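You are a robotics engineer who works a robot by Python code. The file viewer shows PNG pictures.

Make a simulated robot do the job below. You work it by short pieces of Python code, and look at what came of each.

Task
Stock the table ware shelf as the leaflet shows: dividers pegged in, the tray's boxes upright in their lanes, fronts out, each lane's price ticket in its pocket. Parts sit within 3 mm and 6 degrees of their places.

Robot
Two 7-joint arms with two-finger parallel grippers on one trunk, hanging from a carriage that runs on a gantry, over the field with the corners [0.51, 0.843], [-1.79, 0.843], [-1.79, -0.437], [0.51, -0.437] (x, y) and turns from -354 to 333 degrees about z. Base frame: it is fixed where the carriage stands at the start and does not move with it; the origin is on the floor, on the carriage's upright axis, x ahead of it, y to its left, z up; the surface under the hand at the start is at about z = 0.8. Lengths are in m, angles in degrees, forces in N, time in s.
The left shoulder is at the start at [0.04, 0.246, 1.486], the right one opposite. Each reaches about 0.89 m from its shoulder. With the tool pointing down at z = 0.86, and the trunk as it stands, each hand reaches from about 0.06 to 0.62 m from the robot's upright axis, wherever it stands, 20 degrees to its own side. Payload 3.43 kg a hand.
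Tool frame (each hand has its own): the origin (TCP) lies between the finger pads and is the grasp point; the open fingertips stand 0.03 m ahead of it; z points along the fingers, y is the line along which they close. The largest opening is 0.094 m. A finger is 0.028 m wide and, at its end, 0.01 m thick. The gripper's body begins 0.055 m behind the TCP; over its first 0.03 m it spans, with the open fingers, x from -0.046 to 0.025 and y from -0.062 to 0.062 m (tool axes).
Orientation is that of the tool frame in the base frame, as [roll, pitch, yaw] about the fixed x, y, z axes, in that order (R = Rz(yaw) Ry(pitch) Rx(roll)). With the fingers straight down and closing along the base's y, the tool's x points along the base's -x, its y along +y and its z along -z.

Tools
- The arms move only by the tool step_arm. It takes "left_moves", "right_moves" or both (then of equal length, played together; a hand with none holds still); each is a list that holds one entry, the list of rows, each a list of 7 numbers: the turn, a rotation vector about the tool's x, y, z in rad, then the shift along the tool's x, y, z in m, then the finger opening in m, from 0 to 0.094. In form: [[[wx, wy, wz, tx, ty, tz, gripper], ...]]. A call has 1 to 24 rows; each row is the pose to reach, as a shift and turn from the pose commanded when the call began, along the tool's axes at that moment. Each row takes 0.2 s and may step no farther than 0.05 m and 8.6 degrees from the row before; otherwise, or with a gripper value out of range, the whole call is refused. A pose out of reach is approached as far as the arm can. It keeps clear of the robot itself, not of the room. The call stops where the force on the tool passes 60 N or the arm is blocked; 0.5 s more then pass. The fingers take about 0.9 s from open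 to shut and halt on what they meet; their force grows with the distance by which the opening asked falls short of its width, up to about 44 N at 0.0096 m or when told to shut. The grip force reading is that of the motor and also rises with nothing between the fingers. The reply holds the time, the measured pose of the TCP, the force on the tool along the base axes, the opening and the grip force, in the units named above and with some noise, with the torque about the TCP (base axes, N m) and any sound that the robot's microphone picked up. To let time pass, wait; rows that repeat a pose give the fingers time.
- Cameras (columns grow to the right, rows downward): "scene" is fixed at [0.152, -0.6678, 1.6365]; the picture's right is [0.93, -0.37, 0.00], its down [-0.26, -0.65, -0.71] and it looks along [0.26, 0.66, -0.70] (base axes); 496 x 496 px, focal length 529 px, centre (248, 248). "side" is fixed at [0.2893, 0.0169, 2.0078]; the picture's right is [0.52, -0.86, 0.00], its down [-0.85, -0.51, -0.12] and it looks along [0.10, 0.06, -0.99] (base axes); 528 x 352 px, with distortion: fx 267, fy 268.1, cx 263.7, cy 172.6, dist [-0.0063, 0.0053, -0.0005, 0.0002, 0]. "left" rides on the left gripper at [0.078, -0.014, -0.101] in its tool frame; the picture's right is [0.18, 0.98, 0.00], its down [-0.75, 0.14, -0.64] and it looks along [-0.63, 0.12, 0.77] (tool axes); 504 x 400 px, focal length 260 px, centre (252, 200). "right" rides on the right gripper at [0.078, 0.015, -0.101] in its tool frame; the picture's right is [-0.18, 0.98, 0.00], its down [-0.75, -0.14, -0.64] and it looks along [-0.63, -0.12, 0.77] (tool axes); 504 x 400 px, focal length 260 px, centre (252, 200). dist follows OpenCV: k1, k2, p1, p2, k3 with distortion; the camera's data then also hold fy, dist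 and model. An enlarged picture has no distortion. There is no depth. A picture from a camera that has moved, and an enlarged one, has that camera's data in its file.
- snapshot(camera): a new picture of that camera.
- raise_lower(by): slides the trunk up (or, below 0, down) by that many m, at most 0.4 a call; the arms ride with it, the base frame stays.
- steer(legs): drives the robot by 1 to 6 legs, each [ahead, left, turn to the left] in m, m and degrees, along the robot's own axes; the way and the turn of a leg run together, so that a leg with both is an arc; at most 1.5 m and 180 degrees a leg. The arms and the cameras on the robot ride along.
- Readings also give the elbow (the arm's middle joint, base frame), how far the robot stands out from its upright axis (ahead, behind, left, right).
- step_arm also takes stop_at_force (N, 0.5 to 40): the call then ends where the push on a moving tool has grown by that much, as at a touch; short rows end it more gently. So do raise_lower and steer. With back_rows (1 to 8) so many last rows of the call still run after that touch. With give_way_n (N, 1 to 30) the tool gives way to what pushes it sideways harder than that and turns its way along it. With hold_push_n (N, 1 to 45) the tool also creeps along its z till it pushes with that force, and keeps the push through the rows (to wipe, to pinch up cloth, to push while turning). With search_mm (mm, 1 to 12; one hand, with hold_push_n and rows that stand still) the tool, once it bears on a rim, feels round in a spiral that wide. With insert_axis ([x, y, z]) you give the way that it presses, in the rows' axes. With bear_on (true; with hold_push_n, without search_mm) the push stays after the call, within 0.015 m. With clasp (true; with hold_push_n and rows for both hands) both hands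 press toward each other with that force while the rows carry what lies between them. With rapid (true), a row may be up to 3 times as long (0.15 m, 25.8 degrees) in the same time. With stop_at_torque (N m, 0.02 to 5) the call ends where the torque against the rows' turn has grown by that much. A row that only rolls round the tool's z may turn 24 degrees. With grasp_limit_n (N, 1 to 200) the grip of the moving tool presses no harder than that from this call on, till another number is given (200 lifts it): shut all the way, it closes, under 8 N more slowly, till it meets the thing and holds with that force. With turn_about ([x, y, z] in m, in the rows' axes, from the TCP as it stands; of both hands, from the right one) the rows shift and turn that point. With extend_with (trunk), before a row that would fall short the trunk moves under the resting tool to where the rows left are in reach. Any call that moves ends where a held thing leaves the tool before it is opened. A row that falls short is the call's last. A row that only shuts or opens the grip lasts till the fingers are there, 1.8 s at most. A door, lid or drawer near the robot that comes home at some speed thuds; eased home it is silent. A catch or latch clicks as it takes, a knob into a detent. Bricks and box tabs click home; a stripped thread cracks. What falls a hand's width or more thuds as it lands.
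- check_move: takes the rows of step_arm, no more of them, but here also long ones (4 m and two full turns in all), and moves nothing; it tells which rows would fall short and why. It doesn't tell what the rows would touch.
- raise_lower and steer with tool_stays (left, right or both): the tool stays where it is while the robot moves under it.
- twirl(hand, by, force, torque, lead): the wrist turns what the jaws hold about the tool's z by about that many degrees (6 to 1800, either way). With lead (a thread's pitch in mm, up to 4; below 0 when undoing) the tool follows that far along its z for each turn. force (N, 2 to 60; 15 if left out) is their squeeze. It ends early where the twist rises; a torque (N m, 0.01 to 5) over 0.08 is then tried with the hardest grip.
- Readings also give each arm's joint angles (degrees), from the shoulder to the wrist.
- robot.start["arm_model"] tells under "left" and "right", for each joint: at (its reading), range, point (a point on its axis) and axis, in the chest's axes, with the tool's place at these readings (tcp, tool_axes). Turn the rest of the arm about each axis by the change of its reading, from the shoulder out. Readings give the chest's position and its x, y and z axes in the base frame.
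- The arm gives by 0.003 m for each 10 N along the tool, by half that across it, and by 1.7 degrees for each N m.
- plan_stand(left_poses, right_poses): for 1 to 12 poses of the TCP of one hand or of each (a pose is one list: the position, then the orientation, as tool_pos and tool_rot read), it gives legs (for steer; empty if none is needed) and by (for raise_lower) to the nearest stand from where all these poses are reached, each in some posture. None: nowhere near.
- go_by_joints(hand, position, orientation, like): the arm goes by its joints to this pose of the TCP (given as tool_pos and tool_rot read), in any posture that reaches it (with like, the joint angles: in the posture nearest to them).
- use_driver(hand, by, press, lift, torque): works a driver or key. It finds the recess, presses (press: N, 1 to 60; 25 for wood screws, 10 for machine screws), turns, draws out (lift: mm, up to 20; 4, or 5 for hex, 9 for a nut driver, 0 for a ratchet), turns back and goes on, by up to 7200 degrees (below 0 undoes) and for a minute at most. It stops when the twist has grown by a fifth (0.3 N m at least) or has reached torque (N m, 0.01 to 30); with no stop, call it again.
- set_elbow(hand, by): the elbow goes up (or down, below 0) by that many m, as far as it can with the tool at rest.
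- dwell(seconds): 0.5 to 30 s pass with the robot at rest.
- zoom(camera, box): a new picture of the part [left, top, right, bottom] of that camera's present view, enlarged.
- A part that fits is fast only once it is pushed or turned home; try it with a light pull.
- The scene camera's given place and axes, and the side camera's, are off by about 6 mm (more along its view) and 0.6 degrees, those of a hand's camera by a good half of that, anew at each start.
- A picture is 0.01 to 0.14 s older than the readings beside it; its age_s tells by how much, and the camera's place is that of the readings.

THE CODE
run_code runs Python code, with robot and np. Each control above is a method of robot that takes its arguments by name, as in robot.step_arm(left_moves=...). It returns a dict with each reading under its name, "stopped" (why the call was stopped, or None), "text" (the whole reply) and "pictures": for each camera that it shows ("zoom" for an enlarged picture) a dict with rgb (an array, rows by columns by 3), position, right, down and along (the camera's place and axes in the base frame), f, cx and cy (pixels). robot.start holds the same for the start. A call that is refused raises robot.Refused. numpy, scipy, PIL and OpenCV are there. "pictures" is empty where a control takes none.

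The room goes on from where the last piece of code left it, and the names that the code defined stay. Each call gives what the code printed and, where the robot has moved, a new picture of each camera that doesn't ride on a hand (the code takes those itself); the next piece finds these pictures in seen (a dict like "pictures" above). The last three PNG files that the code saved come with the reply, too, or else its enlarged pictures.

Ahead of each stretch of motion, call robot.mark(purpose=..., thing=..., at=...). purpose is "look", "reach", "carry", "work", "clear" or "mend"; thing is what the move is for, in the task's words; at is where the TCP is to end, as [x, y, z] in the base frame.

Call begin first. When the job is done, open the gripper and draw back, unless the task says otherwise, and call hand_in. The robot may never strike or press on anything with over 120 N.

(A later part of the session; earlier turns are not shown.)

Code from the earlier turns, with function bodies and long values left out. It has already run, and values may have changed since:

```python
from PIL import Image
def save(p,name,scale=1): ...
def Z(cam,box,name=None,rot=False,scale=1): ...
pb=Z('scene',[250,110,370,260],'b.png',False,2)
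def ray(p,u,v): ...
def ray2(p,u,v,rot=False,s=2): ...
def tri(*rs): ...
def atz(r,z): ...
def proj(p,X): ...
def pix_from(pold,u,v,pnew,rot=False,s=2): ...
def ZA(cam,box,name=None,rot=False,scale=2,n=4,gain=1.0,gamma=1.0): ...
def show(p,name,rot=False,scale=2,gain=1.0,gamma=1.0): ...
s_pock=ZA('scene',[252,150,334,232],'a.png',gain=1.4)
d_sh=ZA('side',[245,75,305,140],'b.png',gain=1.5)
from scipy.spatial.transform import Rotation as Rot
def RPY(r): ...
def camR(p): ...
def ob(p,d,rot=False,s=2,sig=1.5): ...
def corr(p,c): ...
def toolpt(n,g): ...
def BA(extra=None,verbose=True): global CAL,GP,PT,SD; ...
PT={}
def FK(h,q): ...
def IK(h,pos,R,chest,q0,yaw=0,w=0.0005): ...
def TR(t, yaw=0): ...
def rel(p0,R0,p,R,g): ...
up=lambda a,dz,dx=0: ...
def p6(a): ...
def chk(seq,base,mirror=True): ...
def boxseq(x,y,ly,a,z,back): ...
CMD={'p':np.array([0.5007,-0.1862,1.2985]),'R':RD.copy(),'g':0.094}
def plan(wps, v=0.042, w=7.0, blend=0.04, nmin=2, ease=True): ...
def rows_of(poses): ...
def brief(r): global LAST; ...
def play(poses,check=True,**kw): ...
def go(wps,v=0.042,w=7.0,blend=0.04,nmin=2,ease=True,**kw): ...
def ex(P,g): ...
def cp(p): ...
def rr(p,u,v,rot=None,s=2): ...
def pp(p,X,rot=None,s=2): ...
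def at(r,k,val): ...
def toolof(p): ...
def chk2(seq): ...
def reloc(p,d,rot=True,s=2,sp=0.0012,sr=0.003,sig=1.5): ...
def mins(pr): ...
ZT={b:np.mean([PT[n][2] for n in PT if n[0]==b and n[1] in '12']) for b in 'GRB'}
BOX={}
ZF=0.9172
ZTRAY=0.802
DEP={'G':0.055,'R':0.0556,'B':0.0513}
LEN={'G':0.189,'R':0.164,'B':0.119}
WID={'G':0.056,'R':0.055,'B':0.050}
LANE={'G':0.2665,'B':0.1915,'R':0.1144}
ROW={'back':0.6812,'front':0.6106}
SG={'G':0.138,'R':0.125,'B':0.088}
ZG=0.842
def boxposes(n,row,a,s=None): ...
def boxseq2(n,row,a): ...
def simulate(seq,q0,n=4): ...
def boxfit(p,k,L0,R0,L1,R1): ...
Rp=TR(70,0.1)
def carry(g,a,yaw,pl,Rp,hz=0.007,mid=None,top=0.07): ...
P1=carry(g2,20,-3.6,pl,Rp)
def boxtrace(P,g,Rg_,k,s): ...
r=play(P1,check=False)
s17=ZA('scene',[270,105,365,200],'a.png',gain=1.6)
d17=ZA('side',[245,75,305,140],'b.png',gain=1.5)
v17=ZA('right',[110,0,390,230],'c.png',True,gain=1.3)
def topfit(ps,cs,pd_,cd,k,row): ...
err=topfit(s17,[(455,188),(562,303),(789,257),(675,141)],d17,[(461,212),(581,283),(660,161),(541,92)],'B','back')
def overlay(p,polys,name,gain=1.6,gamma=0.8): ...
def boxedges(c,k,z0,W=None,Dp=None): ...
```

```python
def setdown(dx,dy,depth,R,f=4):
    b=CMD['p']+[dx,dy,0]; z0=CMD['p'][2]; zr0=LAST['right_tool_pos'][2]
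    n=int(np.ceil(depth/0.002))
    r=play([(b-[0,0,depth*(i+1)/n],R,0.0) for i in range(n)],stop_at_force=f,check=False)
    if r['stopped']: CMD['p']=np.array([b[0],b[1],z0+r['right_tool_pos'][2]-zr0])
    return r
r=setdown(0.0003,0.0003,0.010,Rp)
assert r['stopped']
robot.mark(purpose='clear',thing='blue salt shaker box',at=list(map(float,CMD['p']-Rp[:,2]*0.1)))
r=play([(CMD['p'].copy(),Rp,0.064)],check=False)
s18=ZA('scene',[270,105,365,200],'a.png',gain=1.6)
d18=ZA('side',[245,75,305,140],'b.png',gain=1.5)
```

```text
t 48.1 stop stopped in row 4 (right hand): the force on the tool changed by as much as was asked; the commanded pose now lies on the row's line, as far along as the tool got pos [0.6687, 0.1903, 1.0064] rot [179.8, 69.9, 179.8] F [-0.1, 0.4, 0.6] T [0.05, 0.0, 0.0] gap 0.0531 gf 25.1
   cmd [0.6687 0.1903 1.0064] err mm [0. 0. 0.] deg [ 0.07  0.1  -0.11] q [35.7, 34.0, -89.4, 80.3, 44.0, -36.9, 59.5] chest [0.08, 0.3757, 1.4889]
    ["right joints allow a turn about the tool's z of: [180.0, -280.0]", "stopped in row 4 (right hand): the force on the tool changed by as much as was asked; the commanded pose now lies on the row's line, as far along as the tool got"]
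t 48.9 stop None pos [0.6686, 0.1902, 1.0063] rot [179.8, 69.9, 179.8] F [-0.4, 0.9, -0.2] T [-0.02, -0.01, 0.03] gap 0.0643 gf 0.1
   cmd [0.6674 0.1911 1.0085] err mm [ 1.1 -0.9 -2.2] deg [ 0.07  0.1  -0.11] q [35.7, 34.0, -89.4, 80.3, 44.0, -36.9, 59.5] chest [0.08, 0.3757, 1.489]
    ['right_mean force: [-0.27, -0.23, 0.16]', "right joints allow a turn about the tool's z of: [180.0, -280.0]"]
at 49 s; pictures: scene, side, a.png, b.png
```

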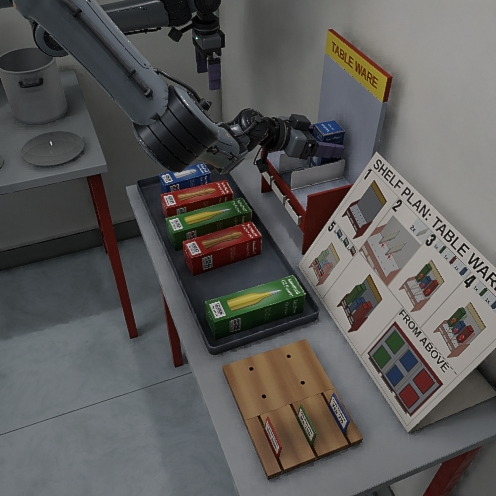

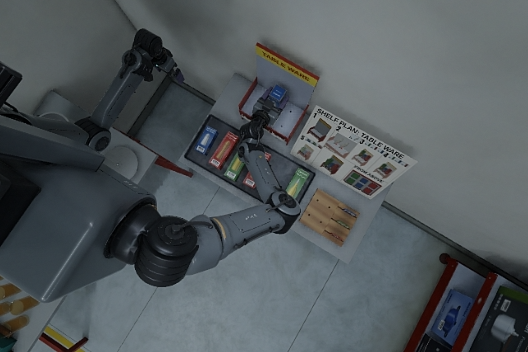

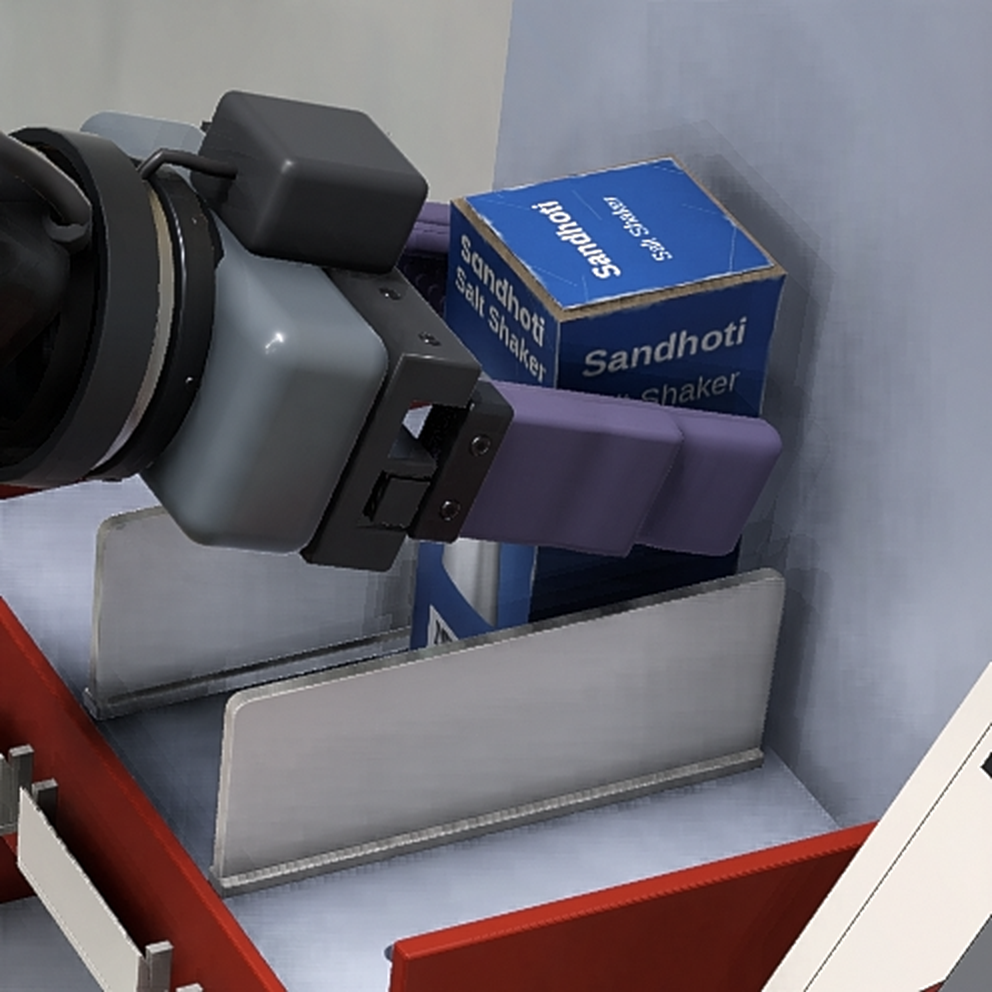

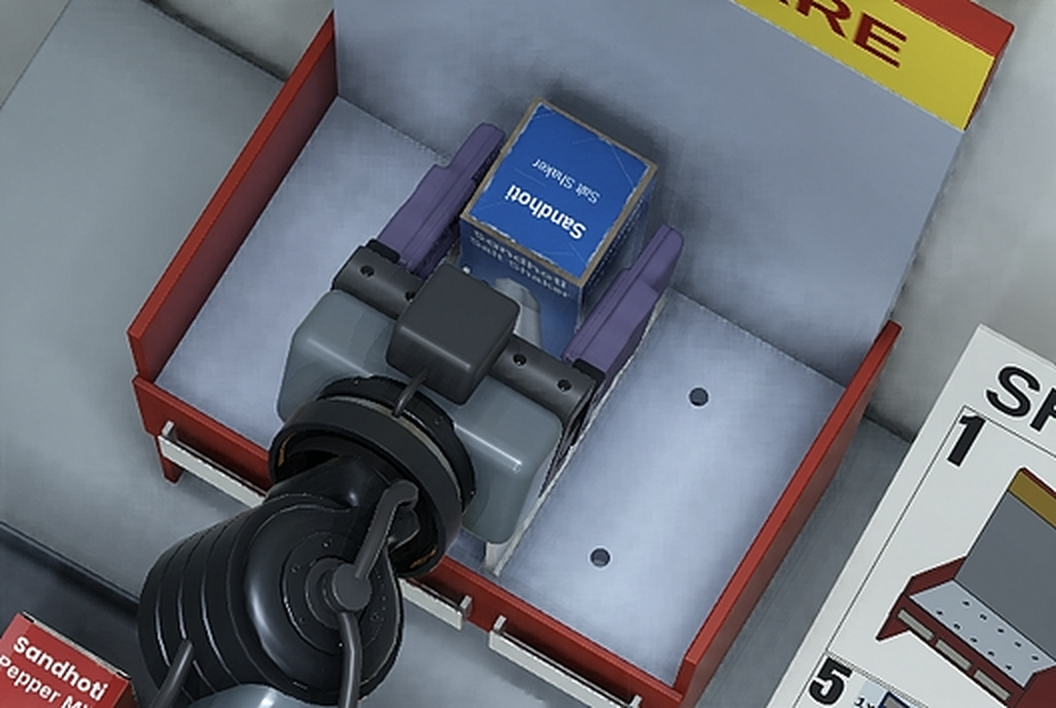

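```python
err=topfit(s18,[(451,200),(558,318),(787,273),(673,156)],d18,[(459,216),(580,287),(659,165),(539,96)],'B','back')
LEN['B']=0.1175
def to_box(n,row,a,op,back=0.085,via=None):
    g,Rg,pl,Rp_=boxposes(n,row,a); yaw=BOX[n]['yaw']; R0=CMD['R']; p1=CMD['p']-R0[:,2]*back
    via=via if via is not None else np.array([0.49,(p1[1]+g[1])/2,min(p1[2],1.03)])
    robot.mark(purpose='reach',thing={'G':'green oil pourer box','R':'red pepper mill box','B':'blue salt shaker box'}[n[0]],at=list(map(float,g)))
    P=plan([(p1,R0,CMD['g']),(via,TR(30,yaw/2),op),(g-TR(-a,yaw)[:,2]*0.06+[0.005,0,0.045],TR(-a+7,yaw),op),(g-Rg[:,2]*0.06,Rg,op)],blend=[0.025,0.05,0.025],v=0.04,w=7.2)
    for p,R,gg in P[::2]: print(p.round(3),round(np.degrees(np.arctan2(R[0,2],-R[2,2]))),end=' | ')
    print(len(P)); return P,g,Rg,pl
P1,g,Rg,pl=to_box('R2','back',20,0.072)
r=play(P1); print(r['right_elbow'])
v19=ZA('right',[110,0,390,230],'c.png',True,gain=1.3)
s19=ZA('scene',[152,155,272,280],'a.png',gain=1.5)
```

```text
centre [0.6804 0.1915 1.0346] err mm [-0.8  0.  -1.6] yaw -0.7 size 0.0521 0.0492 miss [0.2, 0.2, 0.1, 0.2]
[0.649 0.191 1.015] 70 | [0.577 0.187 1.036] 65 | [0.54  0.175 1.034] 51 | [0.511 0.164 1.027] 36 | [0.492 0.153 1.011] 22 | [0.483 0.142 0.986] 8 | [0.478 0.132 0.956] -6 | [0.472 0.127 0.91 ] -18 | 16
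t 52.5 stop None pos [0.4717, 0.127, 0.8969] rot [179.9, -20.2, -176.7] F [-0.6, 0.3, -0.4] T [0.0, 0.02, 0.01] gap 0.071 gf 0.0
   cmd [0.471  0.1266 0.8984] err mm [ 0.7  0.4 -1.5] deg [ 0.08  0.21 -0.06] q [48.5, 28.8, -80.9, 60.1, -79.6, -16.1, 115.5] chest [0.0801, 0.3756, 1.4888]
    ["right joints allow a turn about the tool's z of: [60.0, -320.0]"]
[0.3559, -0.0058, 1.2853]
at 53 s; pictures: scene, side, c.png, a.png
```

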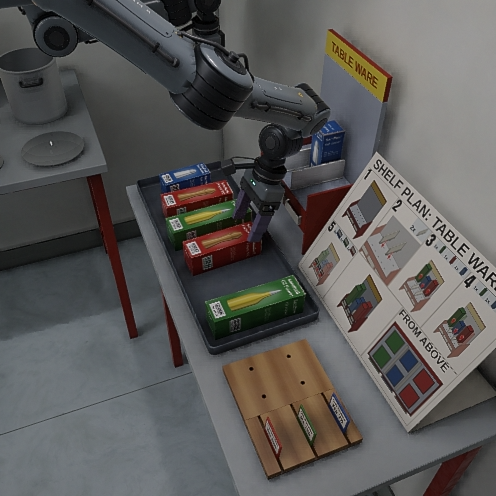

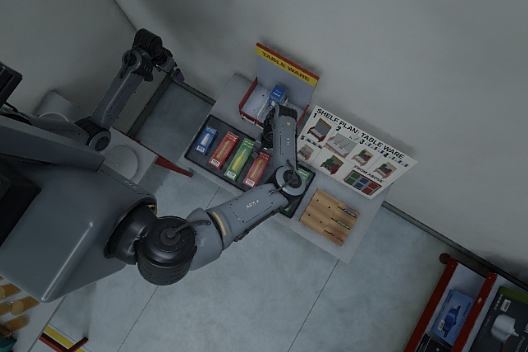

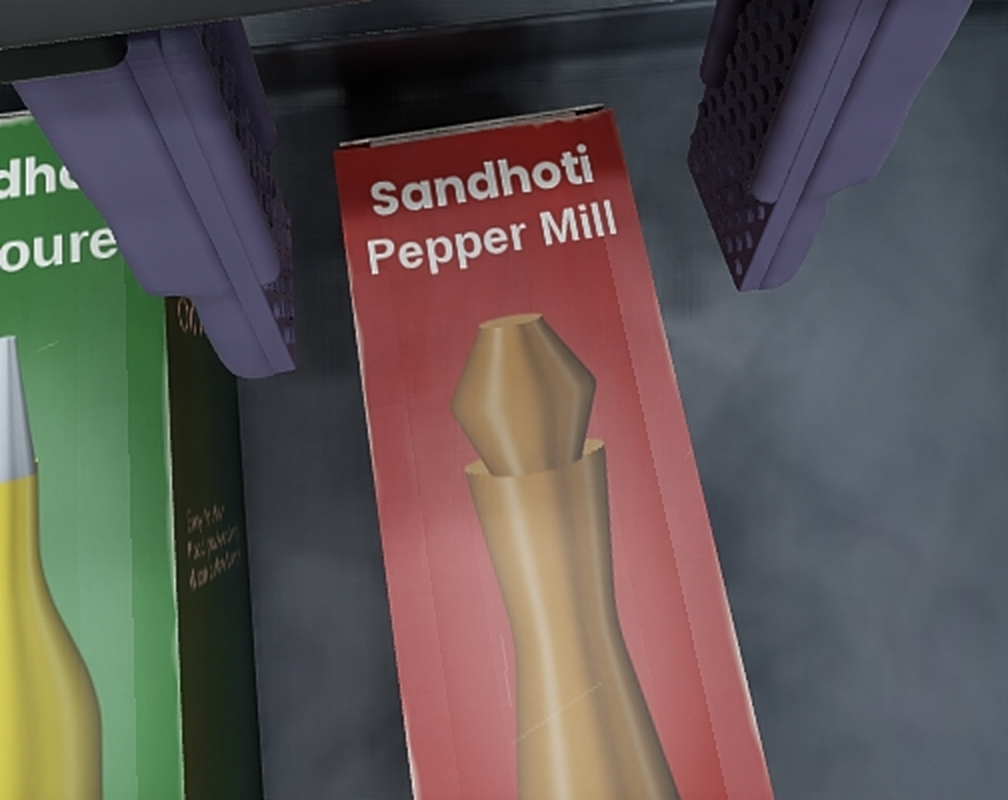

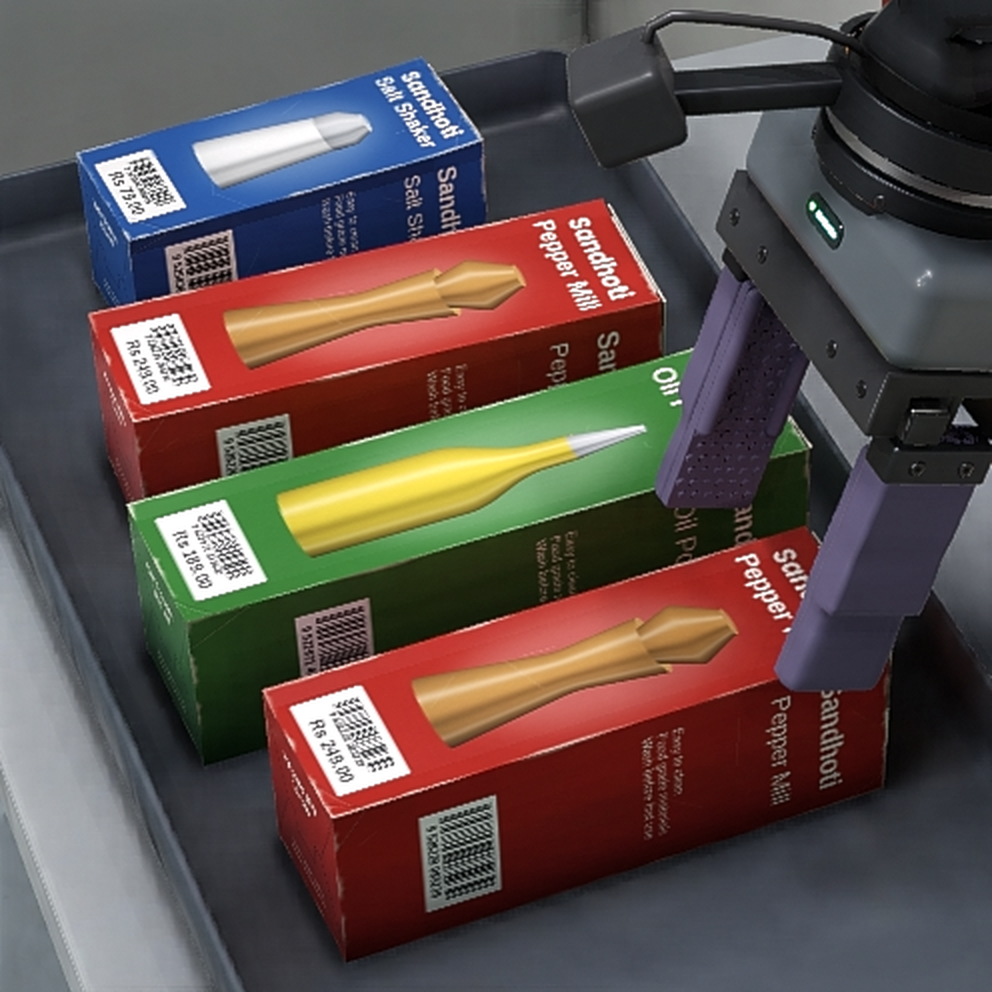

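```python
def boxfit2(p,k,FL,FR,NL,NR):
    z=ZT[k]; X=[at(rr(p,*q),2,z) for q in(FL,FR,NL,NR)]
    a=np.degrees(np.arctan2((X[0]-X[2])[1],(X[0]-X[2])[0])); b=np.degrees(np.arctan2((X[1]-X[3])[1],(X[1]-X[3])[0]))
    yaw=(a+b)/2; off=toolof(p)[0]-CMD['p']; m0=(X[0]+X[1])/2
    print('yaw',round(a,2),round(b,2),'far mid',m0,'width',round(np.linalg.norm(X[0]-X[1]),4),'cam-tool minus cmd',(off*1000).round(1))
    return m0,yaw,off
def pick(n,a,m0,yaw,off,s,op):
    k=n[0]; u=np.array([np.cos(np.radians(yaw)),np.sin(np.radians(yaw)),0])
    g2=m0-u*(LEN[k]-s); g2[2]=ZG; g2=g2-off*[1,1,0.6]; Rg=TR(-a,yaw); print('grasp',g2)
    assert np.linalg.norm((g2-CMD['p'])[1])<0.005
    r=go([(g2-Rg[:,2]*0.03,Rg,op),(g2,Rg,op)],v=0.025)
    r=play([(g2,Rg,0.0)],check=False,grasp_limit_n=25)
    assert WID[k]-0.004<r['right_finger_gap']<WID[k]+0.007
    v=ZA('right',[110,0,390,230],None,n=2); tg,Rtg=toolof(v); print('grasp tool',tg,np.degrees(Rot.from_matrix(Rtg@Rg.T).as_rotvec()))
    zg=(tg[2]+r['right_tool_pos'][2]+g2[2]-0.001)/3
    return g2,Rg,zg,v
SG['R']=0.130
m0,yaw,off=boxfit2(v19,'R',(333,151),(611,108),(412,795),(771,795))
g2,Rg,zg,v20=pick('R2',20,m0,yaw,off,SG['R'],0.070)
pl=np.array([ROW['back']-(zg-(ZTRAY+DEP['R']/2)),LANE['R']-0.0004,ZF+SG['R']+0.002]); print(pl)
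robot.mark(purpose='carry',thing='red pepper mill box',at=list(map(float,pl)))
P1=carry(g2,20,yaw,pl,Rp,hz=0.006,mid=np.array([0.47,0.12,pl[2]]),top=0.065); boxtrace(P1,g2,Rg,'R',SG['R'])
print(robot.check_move(right_moves=[rows_of(P1)])['text']); show(v20,'c.png',True,2,1.3)
```

```text
yaw 3.35 3.39 far mid [0.4846 0.1291 0.8578] width 0.0532 cam-tool minus cmd [-0.2  0.7 -1.1]
grasp [0.4508 0.1263 0.8427]
t 53.9 stop None pos [0.4501, 0.1269, 0.8415] rot [179.9, -20.3, -176.7] F [-0.1, -0.1, -0.3] T [0.03, 0.01, 0.04] gap 0.07 gf 0.2
   cmd [0.4508 0.1263 0.8427] err mm [-0.7  0.6 -1.2] deg [ 0.08  0.3  -0.1 ] q [45.2, 24.9, -85.2, 51.3, -71.7, -14.3, 110.4] chest [0.0788, 0.375, 1.4877]
    ["right joints allow a turn about the tool's z of: [70.0, -310.0]"]
t 55.2 stop None pos [0.4494, 0.1262, 0.8403] rot [179.8, -20.3, -176.7] F [0.3, -0.3, 0.4] T [-0.04, -0.09, 0.03] gap 0.0594 gf 25.8
   cmd [0.4508 0.1263 0.8427] err mm [-1.4 -0.1 -2.4] deg [ 0.17  0.31 -0.14] q [45.1, 25.0, -85.2, 51.4, -71.7, -14.3, 110.3] chest [0.0788, 0.375, 1.4877]
    ['right_mean force: [-0.07, 0.25, 0.1]', "right joints allow a turn about the tool's z of: [70.0, -310.0]"]
grasp tool [0.4509 0.1276 0.8402] [ 0.0798  0.4332 -0.2357]
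[0.6703 0.114  1.0492]
[0.45  0.126 0.862] tilt -19 zmin 0.818 xmax 0.486
[0.448 0.126 0.899] tilt -16 zmin 0.849 xmax 0.487
[0.45  0.125 0.933] tilt -9 zmin 0.869 xmax 0.493
[0.454 0.124 0.956] tilt -2 zmin 0.878 xmax 0.5
[0.457 0.123 0.977] tilt 4 zmin 0.886 xmax 0.506
[0.461 0.122 0.998] tilt 11 zmin 0.896 xmax 0.512
[0.466 0.121 1.017] tilt 18 zmin 0.905 xmax 0.518
[0.473 0.12  1.035] tilt 25 zmin 0.914 xmax 0.526
[0.482 0.12  1.05 ] tilt 32 zmin 0.923 xmax 0.535
[0.492 0.119 1.064] tilt 38 zmin 0.932 xmax 0.545
[0.505 0.118 1.076] tilt 45 zmin 0.941 xmax 0.557
[0.518 0.117 1.086] tilt 52 zmin 0.95 xmax 0.568
[0.533 0.116 1.097] tilt 59 zmin 0.961 xmax 0.58
[0.555 0.115 1.106] tilt 66 zmin 0.974 xmax 0.598
[0.591 0.114 1.11 ] tilt 70 zmin 0.98 xmax 0.632
[0.629 0.114 1.106] tilt 70 zmin 0.976 xmax 0.67
[0.662 0.114 1.092] tilt 70 zmin 0.962 xmax 0.703
[0.669 0.114 1.066] tilt 70 zmin 0.936 xmax 0.71
[0.67  0.114 1.055] tilt 70 zmin 0.925 xmax 0.711
every row is in reach
at 55 s; pictures: scene, side, c.png
```

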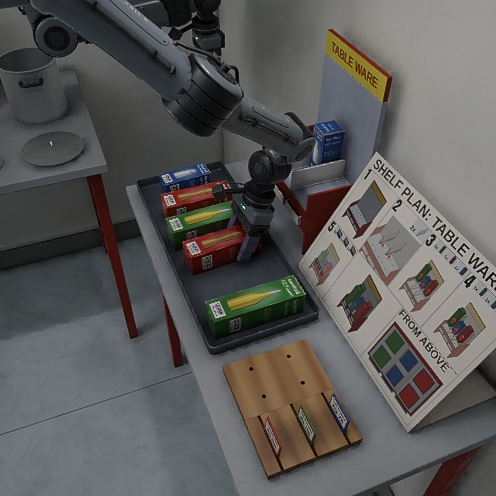

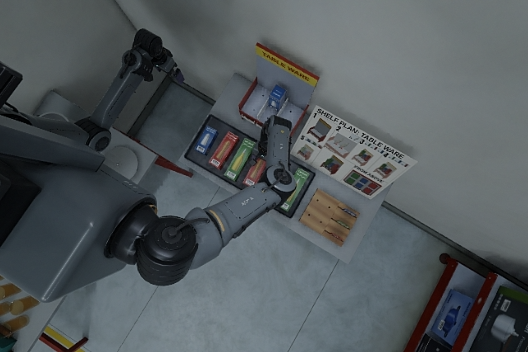

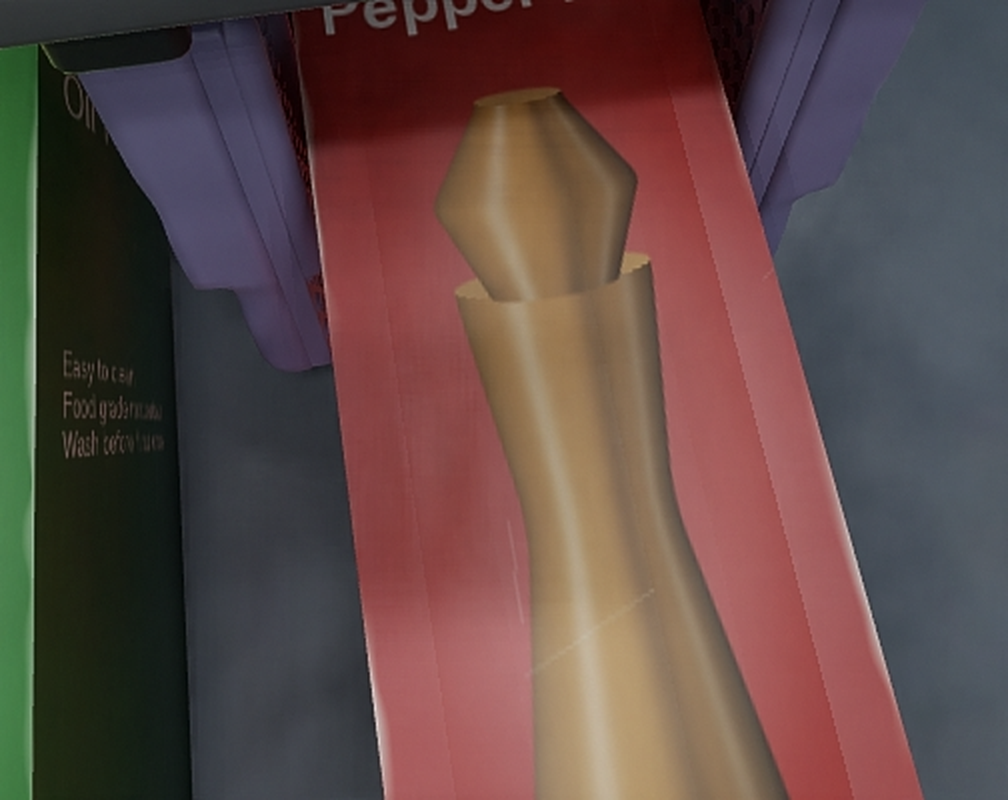

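```python
r=play(P1,check=False); print(r['right_elbow'])
s21=ZA('scene',[290,105,385,200],'a.png',gain=1.6)
d21=ZA('side',[245,70,310,135],'b.png',gain=1.5)
v21=ZA('right',[110,0,390,230],'c.png',True,gain=1.3); print(toolof(v21)[0]-CMD['p'],np.degrees(Rot.from_matrix(toolof(v21)[1]@CMD['R'].T).as_rotvec()))
```

```text
t 59.4 stop None pos [0.6703, 0.1141, 1.0527] rot [179.4, 69.8, 179.5] F [-0.3, -0.3, -1.5] T [-0.05, 0.04, 0.02] gap 0.0593 gf 25.0
   cmd [0.6703 0.114  1.0552] err mm [ 0.   0.1 -2.5] deg [ 0.21  0.2  -0.04] q [40.6, 47.9, -91.0, 91.1, 38.6, -36.6, 65.5] chest [0.0801, 0.3777, 1.4895]
    ["right joints allow a turn about the tool's z of: [180.0, -270.0]"]
[0.2828, -0.0994, 1.2978]
[-0.0004  0.0012 -0.0029] [ 0.235   0.1614 -0.0883]
at 59 s; pictures: scene, side, a.png, b.png, c.png
```

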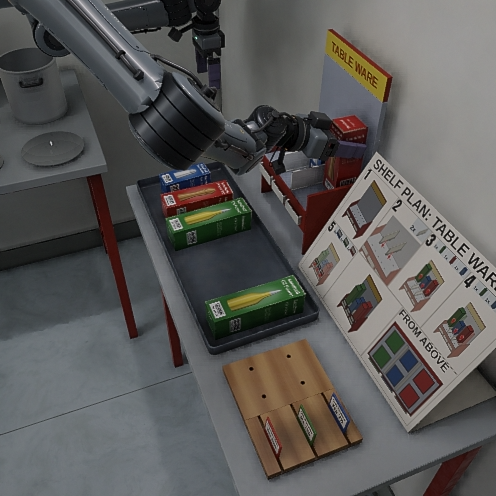

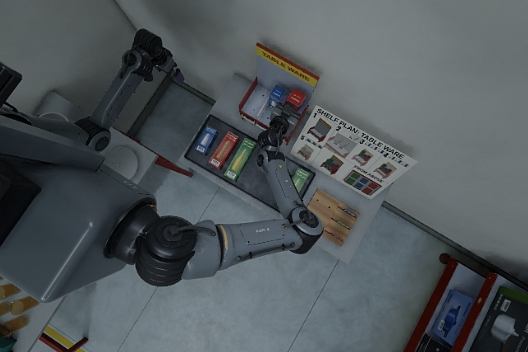

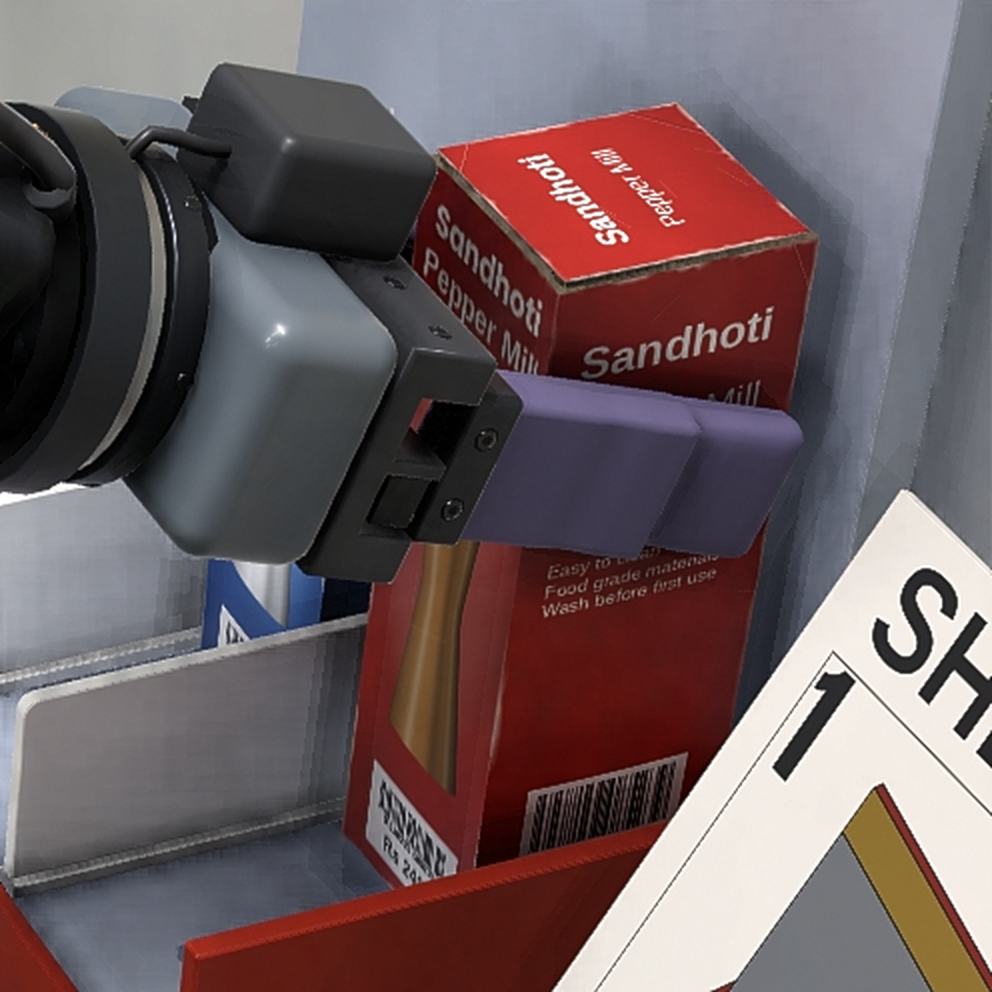

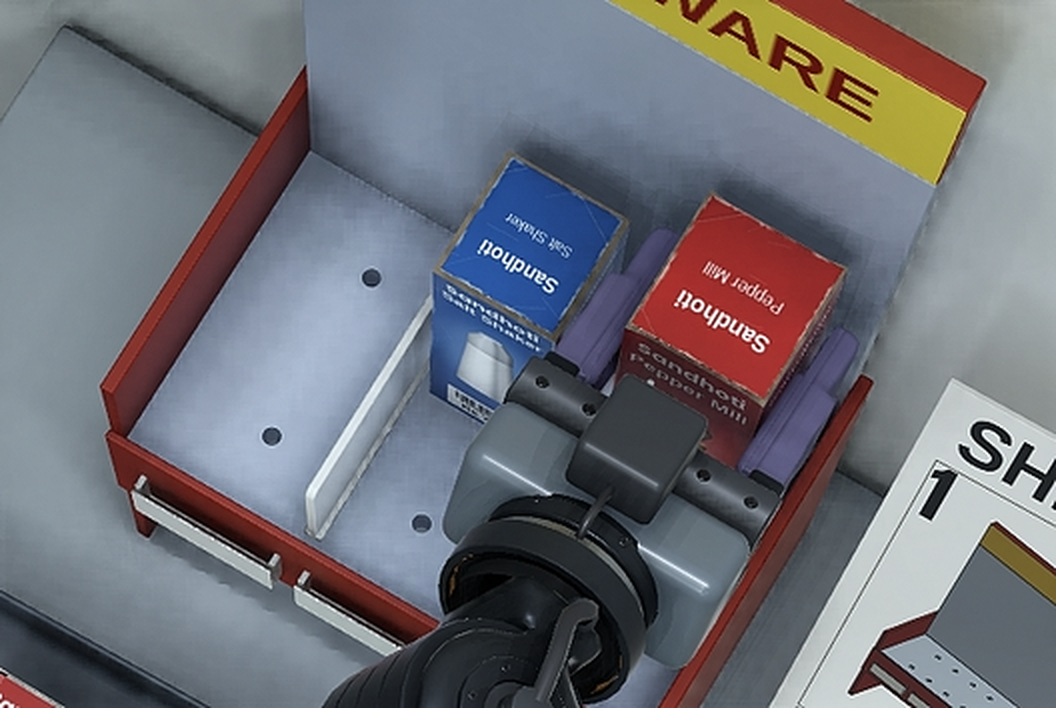

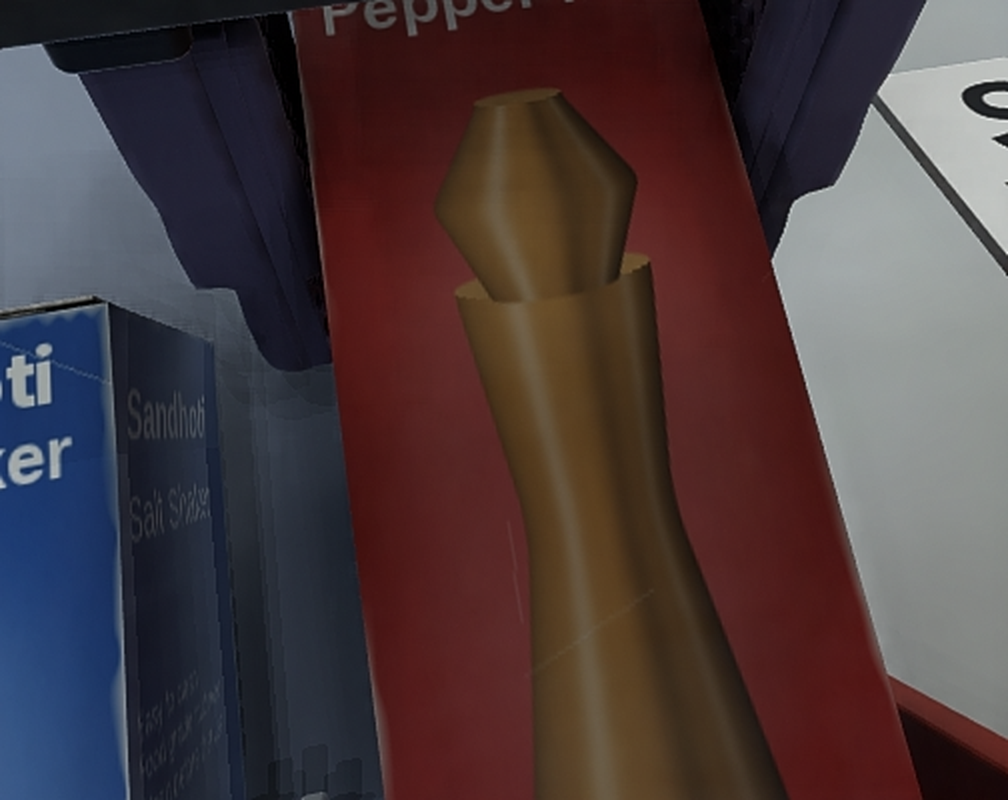

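```python
err=topfit(s21,[(436,158),(553,293),(819,236),(680,102)],d21,[(624,329),(764,407),(848,269),(713,193)],'R','back')
yl=LANE['R']+err[1]
print('front-left bottom',at(rr(s21,342,832),1,yl+0.0265),'front-right low',at(rr(s21,475,865),1,yl-0.0265),'top',at(rr(s21,553,293),1,yl-0.0265),'back-right low',at(rr(s21,733,725),1,yl-0.0265),at(rr(s21,819,236),1,yl-0.0265))
assert np.abs(err[:2]).max()<0.003
r=setdown(-err[0]*0.8,-err[1]*0.8,0.014,Rp)
assert r['stopped']
robot.mark(purpose='clear',thing='red pepper mill box',at=list(map(float,CMD['p']-Rp[:,2]*0.1)))
r=play([(CMD['p'].copy(),Rp,0.068)],check=False)
s22=ZA('scene',[290,105,385,200],'a.png',gain=1.6)
d22=ZA('side',[245,70,310,135],'b.png',gain=1.5)
```

```text
centre [0.6786 0.1145 1.0874] err mm [-2.6  0.1  6.2] yaw -0.6 size 0.0549 0.052 miss [1.4, 0.4, 0.3, 0.3]
front-left bottom [0.652  0.141  0.9246] front-right low [0.6515 0.088  0.9542] top [0.6496 0.088  1.0881] back-right low [0.7078 0.088  0.9743] [0.7064 0.088  1.0879]
t 61.1 stop stopped in row 6 (right hand): the force on the tool changed by as much as was asked; the commanded pose now lies on the row's line, as far along as the tool got pos [0.6728, 0.1137, 1.0457] rot [179.3, 69.7, 179.4] F [0.2, -0.6, 0.0] T [0.03, 0.1, 0.02] gap 0.0593 gf 25.0
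   cmd [0.6728 0.1137 1.0457] err mm [0. 0. 0.] deg [ 0.24  0.3  -0.04] q [40.1, 47.0, -90.6, 89.2, 38.1, -35.7, 66.1] chest [0.0802, 0.3776, 1.4894]
    ["right joints allow a turn about the tool's z of: [180.0, -270.0]", "stopped in row 6 (right hand): the force on the tool changed by as much as was asked; the commanded pose now lies on the row's line, as far along as the tool got"]
t 61.8 stop None pos [0.6728, 0.1137, 1.0457] rot [179.3, 69.7, 179.4] F [-0.6, -0.5, 0.2] T [-0.01, 0.0, 0.04] gap 0.0684 gf 0.0
   cmd [0.6723 0.1139 1.0482] err mm [ 0.5 -0.2 -2.5] deg [ 0.24  0.3  -0.04] q [40.1, 47.0, -90.6, 89.2, 38.1, -35.7, 66.1] chest [0.0802, 0.3776, 1.4895]
    ['right_mean force: [0.47, -0.14, 0.1]', "right joints allow a turn about the tool's z of: [180.0, -270.0]"]
at 62 s; pictures: scene, side, a.png, b.png
```

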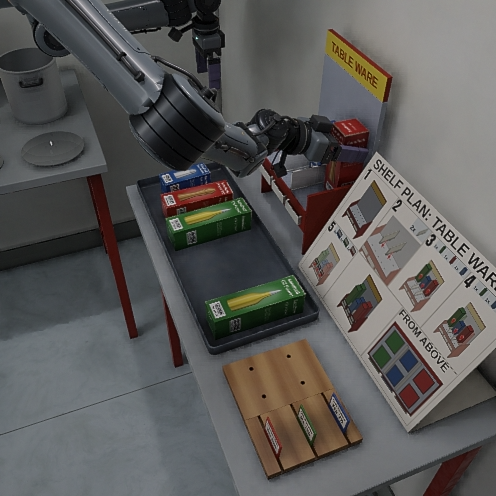

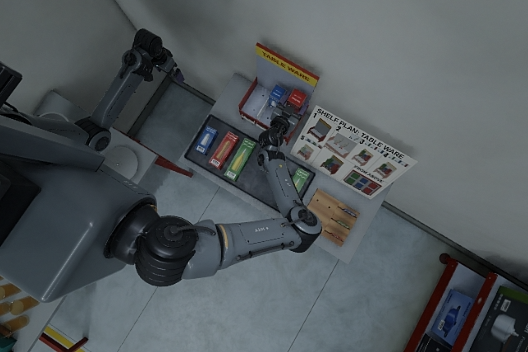

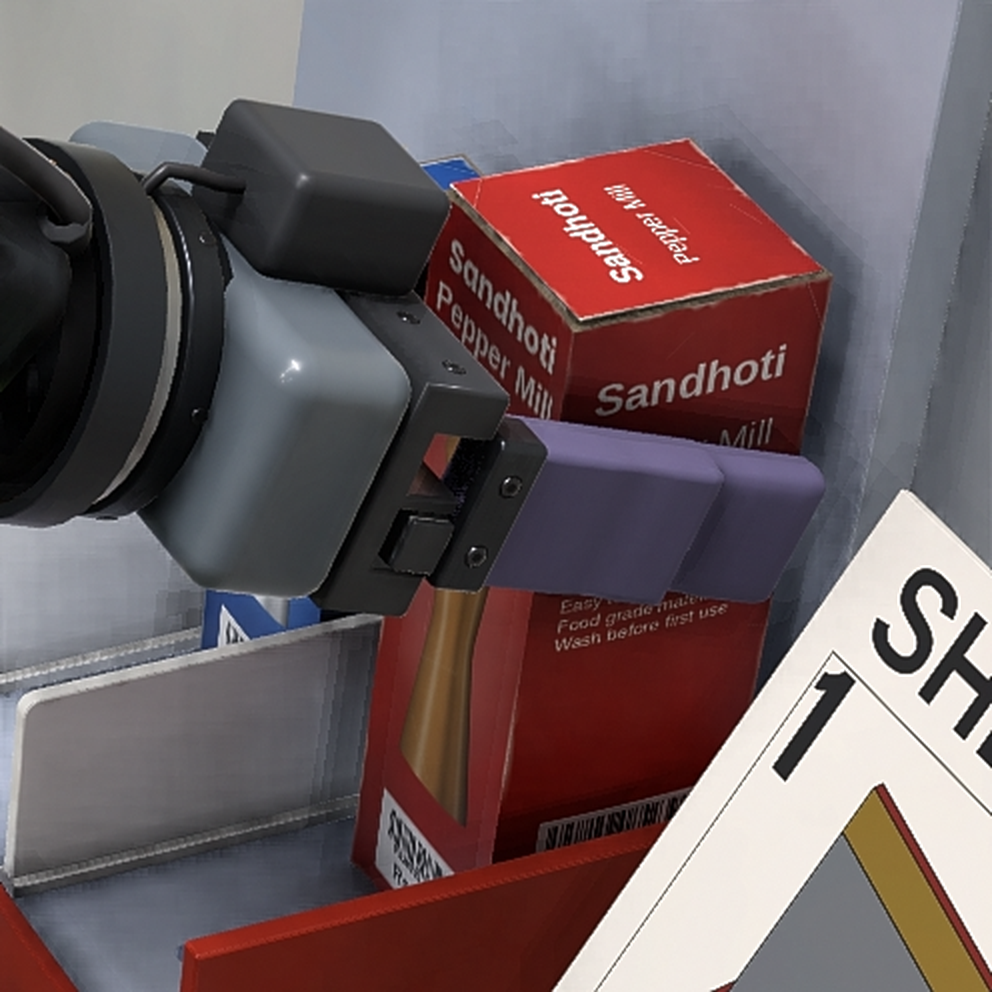

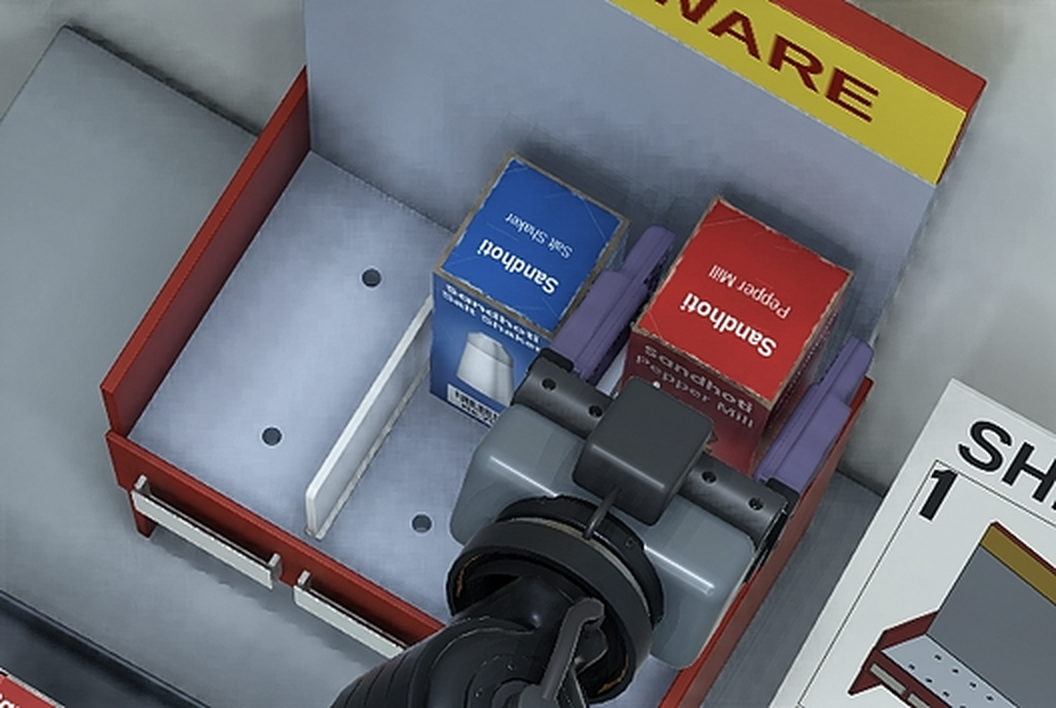

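```python
err=topfit(s22,[(451,192),(573,331),(833,274),(691,139)],d22,[(633,331),(771,410),(855,272),(720,196)],'R','back')
print('front-left bottom',at(rr(s22,352,862),2,ZF))
SG['G']=0.142
P1,g,Rg,pl=to_box('G1','back',20,0.069,back=0.09)
r=play(P1); print(r['right_elbow'])
v23=ZA('right',[110,0,390,230],'c.png',True,gain=1.3)
v23b=ZA('right',[0,0,504,400],'b.png',True,gain=1.3,n=1)
```

```text
centre [0.6822 0.1127 1.0797] err mm [ 1.  -1.7 -1.5] yaw -0.3 size 0.0548 0.0523 miss [1.1, 0.0, 0.1, 0.2]
front-left bottom [0.6544 0.1392 0.9172]
[0.655 0.114 1.055] 70 | [0.584 0.118 1.074] 67 | [0.547 0.134 1.059] 53 | [0.516 0.151 1.042] 40 | [0.496 0.167 1.02 ] 27 | [0.486 0.183 0.996] 13 | [0.482 0.199 0.969] 0 | [0.478 0.213 0.934] -14 | [0.474 0.214 0.898] -20 | 17
t 65.7 stop None pos [0.4748, 0.2145, 0.8962] rot [180.0, -20.2, -177.2] F [0.2, -0.8, -0.5] T [0.01, 0.03, -0.03] gap 0.0684 gf 0.0
   cmd [0.4741 0.2138 0.8984] err mm [ 0.7  0.7 -2.2] deg [-0.01  0.2   0.04] q [52.2, 18.4, -88.4, 56.9, -77.8, -12.5, 124.5] chest [0.0803, 0.3775, 1.4898]
    ["right joints allow a turn about the tool's z of: [50.0, -330.0]"]
[0.3833, 0.055, 1.285]
at 66 s; pictures: scene, side, c.png, b.png
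```

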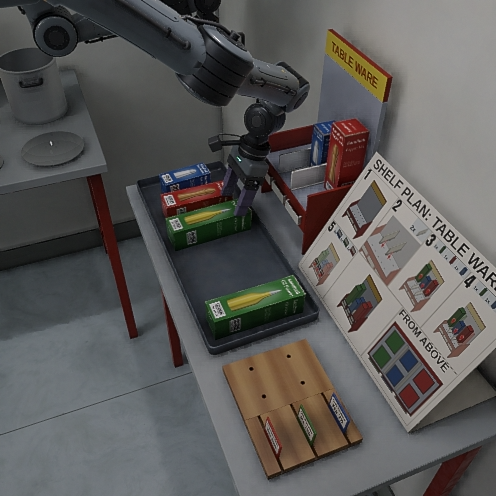

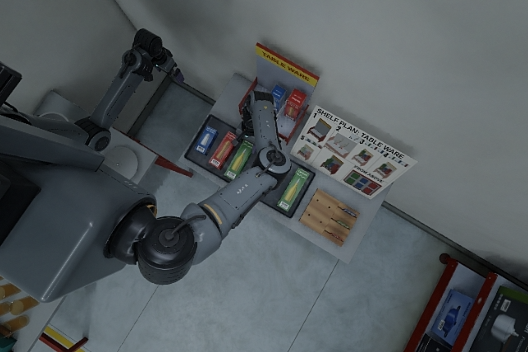

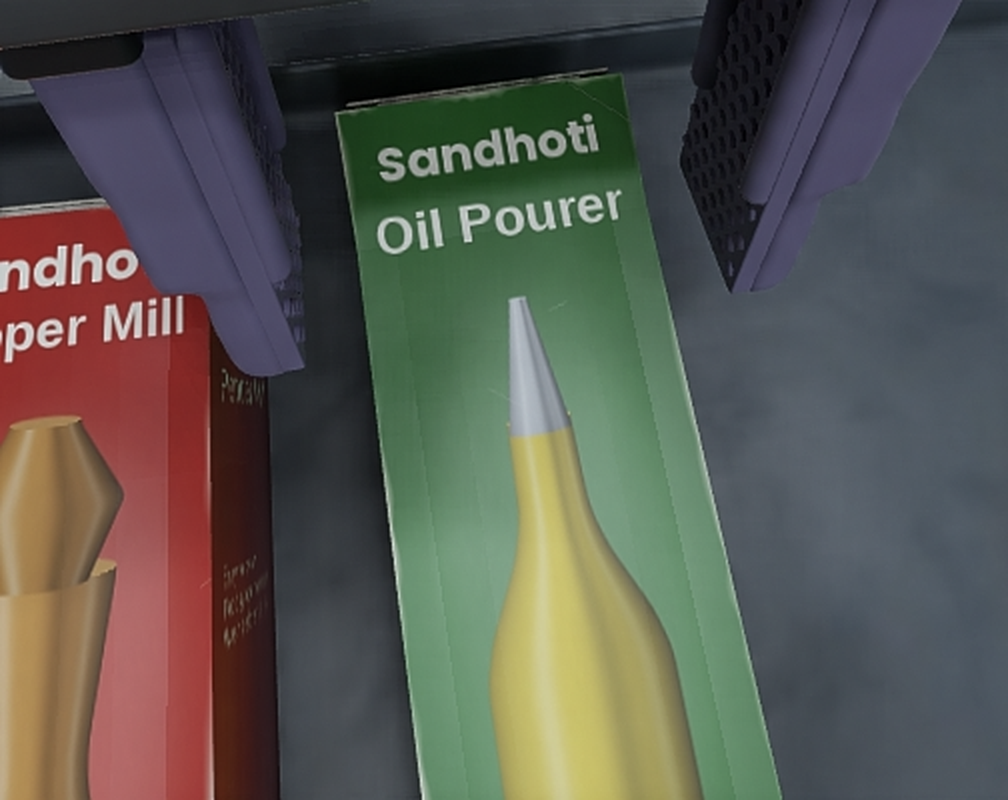

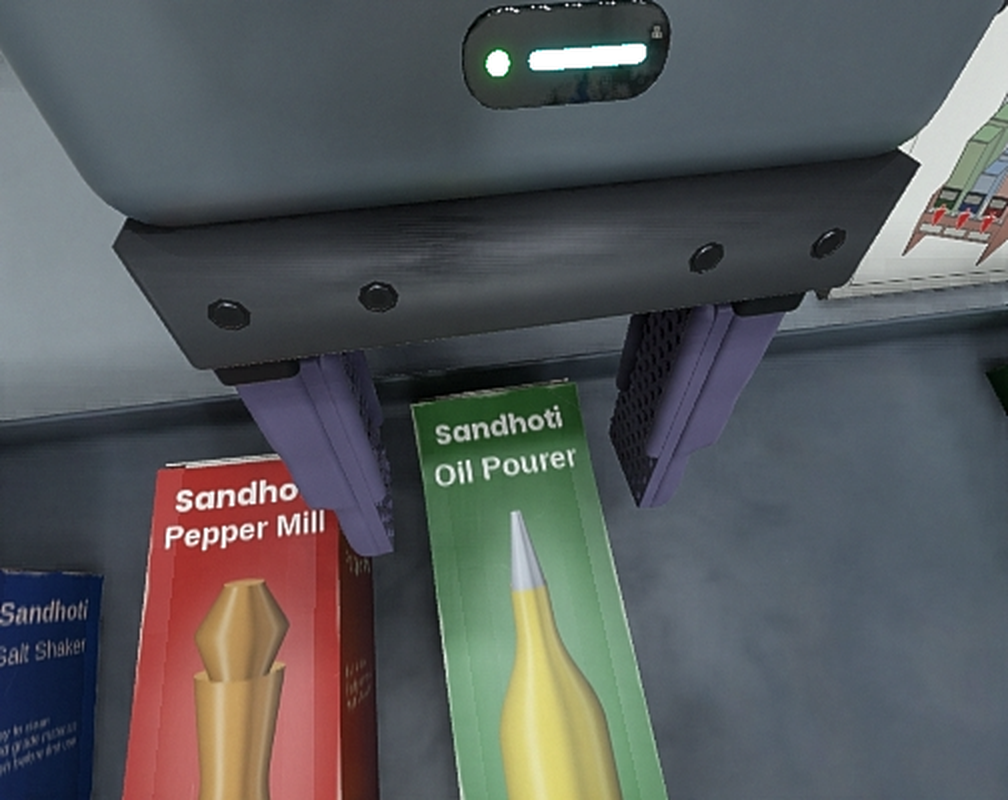

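```python
m0,yaw,off=boxfit2(v23,'G',(335,113),(622,74),(423,795),(780,795))
print('R1 right edge',at(rr(v23,209,330),2,ZT['R']),at(rr(v23,213,700),2,ZT['R']),'G1 left',at(rr(v23,365,330),2,ZT['G']))
LEN['G']=0.187
off[1]=0.0012
g2,Rg,zg,v24=pick('G1',20,m0,yaw,off,SG['G'],0.067)
pl=np.array([ROW['back']-(zg-(ZTRAY+DEP['G']/2))+0.001,LANE['G'],ZF+SG['G']+0.002]); print(pl)
robot.mark(purpose='carry',thing='green oil pourer box',at=list(map(float,pl)))
P1=carry(g2,20,yaw,pl,Rp,hz=0.005,mid=np.array([0.47,0.225,pl[2]]),top=0.065); boxtrace(P1,g2,Rg,'G',SG['G'])
print(robot.check_move(right_moves=[rows_of(P1)])['text']); show(v24,'c.png',True,2,1.3)
```

```text
yaw 3.1 1.83 far mid [0.4967 0.2141 0.857 ] width 0.056 cam-tool minus cmd [ 1.3  0.9 -1.1]
R1 right edge [0.458  0.2659 0.8578] [0.4029 0.2664 0.8578] G1 left [0.4549 0.2395 0.857 ]
grasp [0.4504 0.2109 0.8426]
t 67.0 stop None pos [0.4514, 0.211, 0.8401] rot [180.0, -20.3, -177.8] F [-0.5, -0.1, 0.6] T [0.01, 0.01, 0.01] gap 0.0674 gf 0.1
   cmd [0.4504 0.2109 0.8426] err mm [ 1.   0.1 -2.5] deg [-0.01  0.3  -0.26] q [47.2, 15.2, -90.4, 48.1, -70.9, -12.3, 119.0] chest [0.0802, 0.3776, 1.4898]
    ["right joints allow a turn about the tool's z of: [220.0, -320.0]"]
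t 68.0 stop None pos [0.4515, 0.2113, 0.8402] rot [180.0, -20.3, -177.8] F [0.3, -0.7, 1.4] T [-0.02, 0.21, 0.03] gap 0.0593 gf 25.0
   cmd [0.4504 0.2109 0.8426] err mm [ 1.1  0.4 -2.4] deg [-0.01  0.3  -0.26] q [47.2, 15.2, -90.4, 48.2, -70.9, -12.3, 119.1] chest [0.0802, 0.3776, 1.4898]
    ['right_mean force: [-0.11, -0.1, 0.29]', "right joints allow a turn about the tool's z of: [220.0, -320.0]"]
grasp tool [0.4521 0.2117 0.8403] [ 0.0342  0.3108 -0.277 ]
[0.671  0.2665 1.0612]
[0.449 0.211 0.862] tilt -19 zmin 0.818 xmax 0.496
[0.448 0.211 0.9  ] tilt -16 zmin 0.849 xmax 0.497
[0.45  0.213 0.935] tilt -9 zmin 0.869 xmax 0.502
[0.453 0.215 0.959] tilt -3 zmin 0.878 xmax 0.509
[0.457 0.217 0.982] tilt 4 zmin 0.887 xmax 0.516
[0.461 0.219 1.005] tilt 11 zmin 0.897 xmax 0.521
[0.465 0.222 1.027] tilt 18 zmin 0.907 xmax 0.526
[0.472 0.226 1.046] tilt 25 zmin 0.917 xmax 0.533
[0.481 0.23  1.062] tilt 32 zmin 0.926 xmax 0.542
[0.492 0.236 1.076] tilt 38 zmin 0.934 xmax 0.551
[0.505 0.242 1.088] tilt 45 zmin 0.942 xmax 0.561
[0.519 0.249 1.099] tilt 52 zmin 0.951 xmax 0.572
[0.534 0.256 1.109] tilt 59 zmin 0.962 xmax 0.582
[0.555 0.262 1.119] tilt 66 zmin 0.974 xmax 0.599
[0.592 0.266 1.122] tilt 70 zmin 0.98 xmax 0.633
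[0.63  0.266 1.118] tilt 70 zmin 0.976 xmax 0.671
[0.663 0.267 1.103] tilt 70 zmin 0.961 xmax 0.704
[0.67  0.266 1.078] tilt 70 zmin 0.936 xmax 0.71
[0.671 0.266 1.066] tilt 70 zmin 0.924 xmax 0.712
every row is in reach
at 68 s; pictures: scene, side, c.png
```

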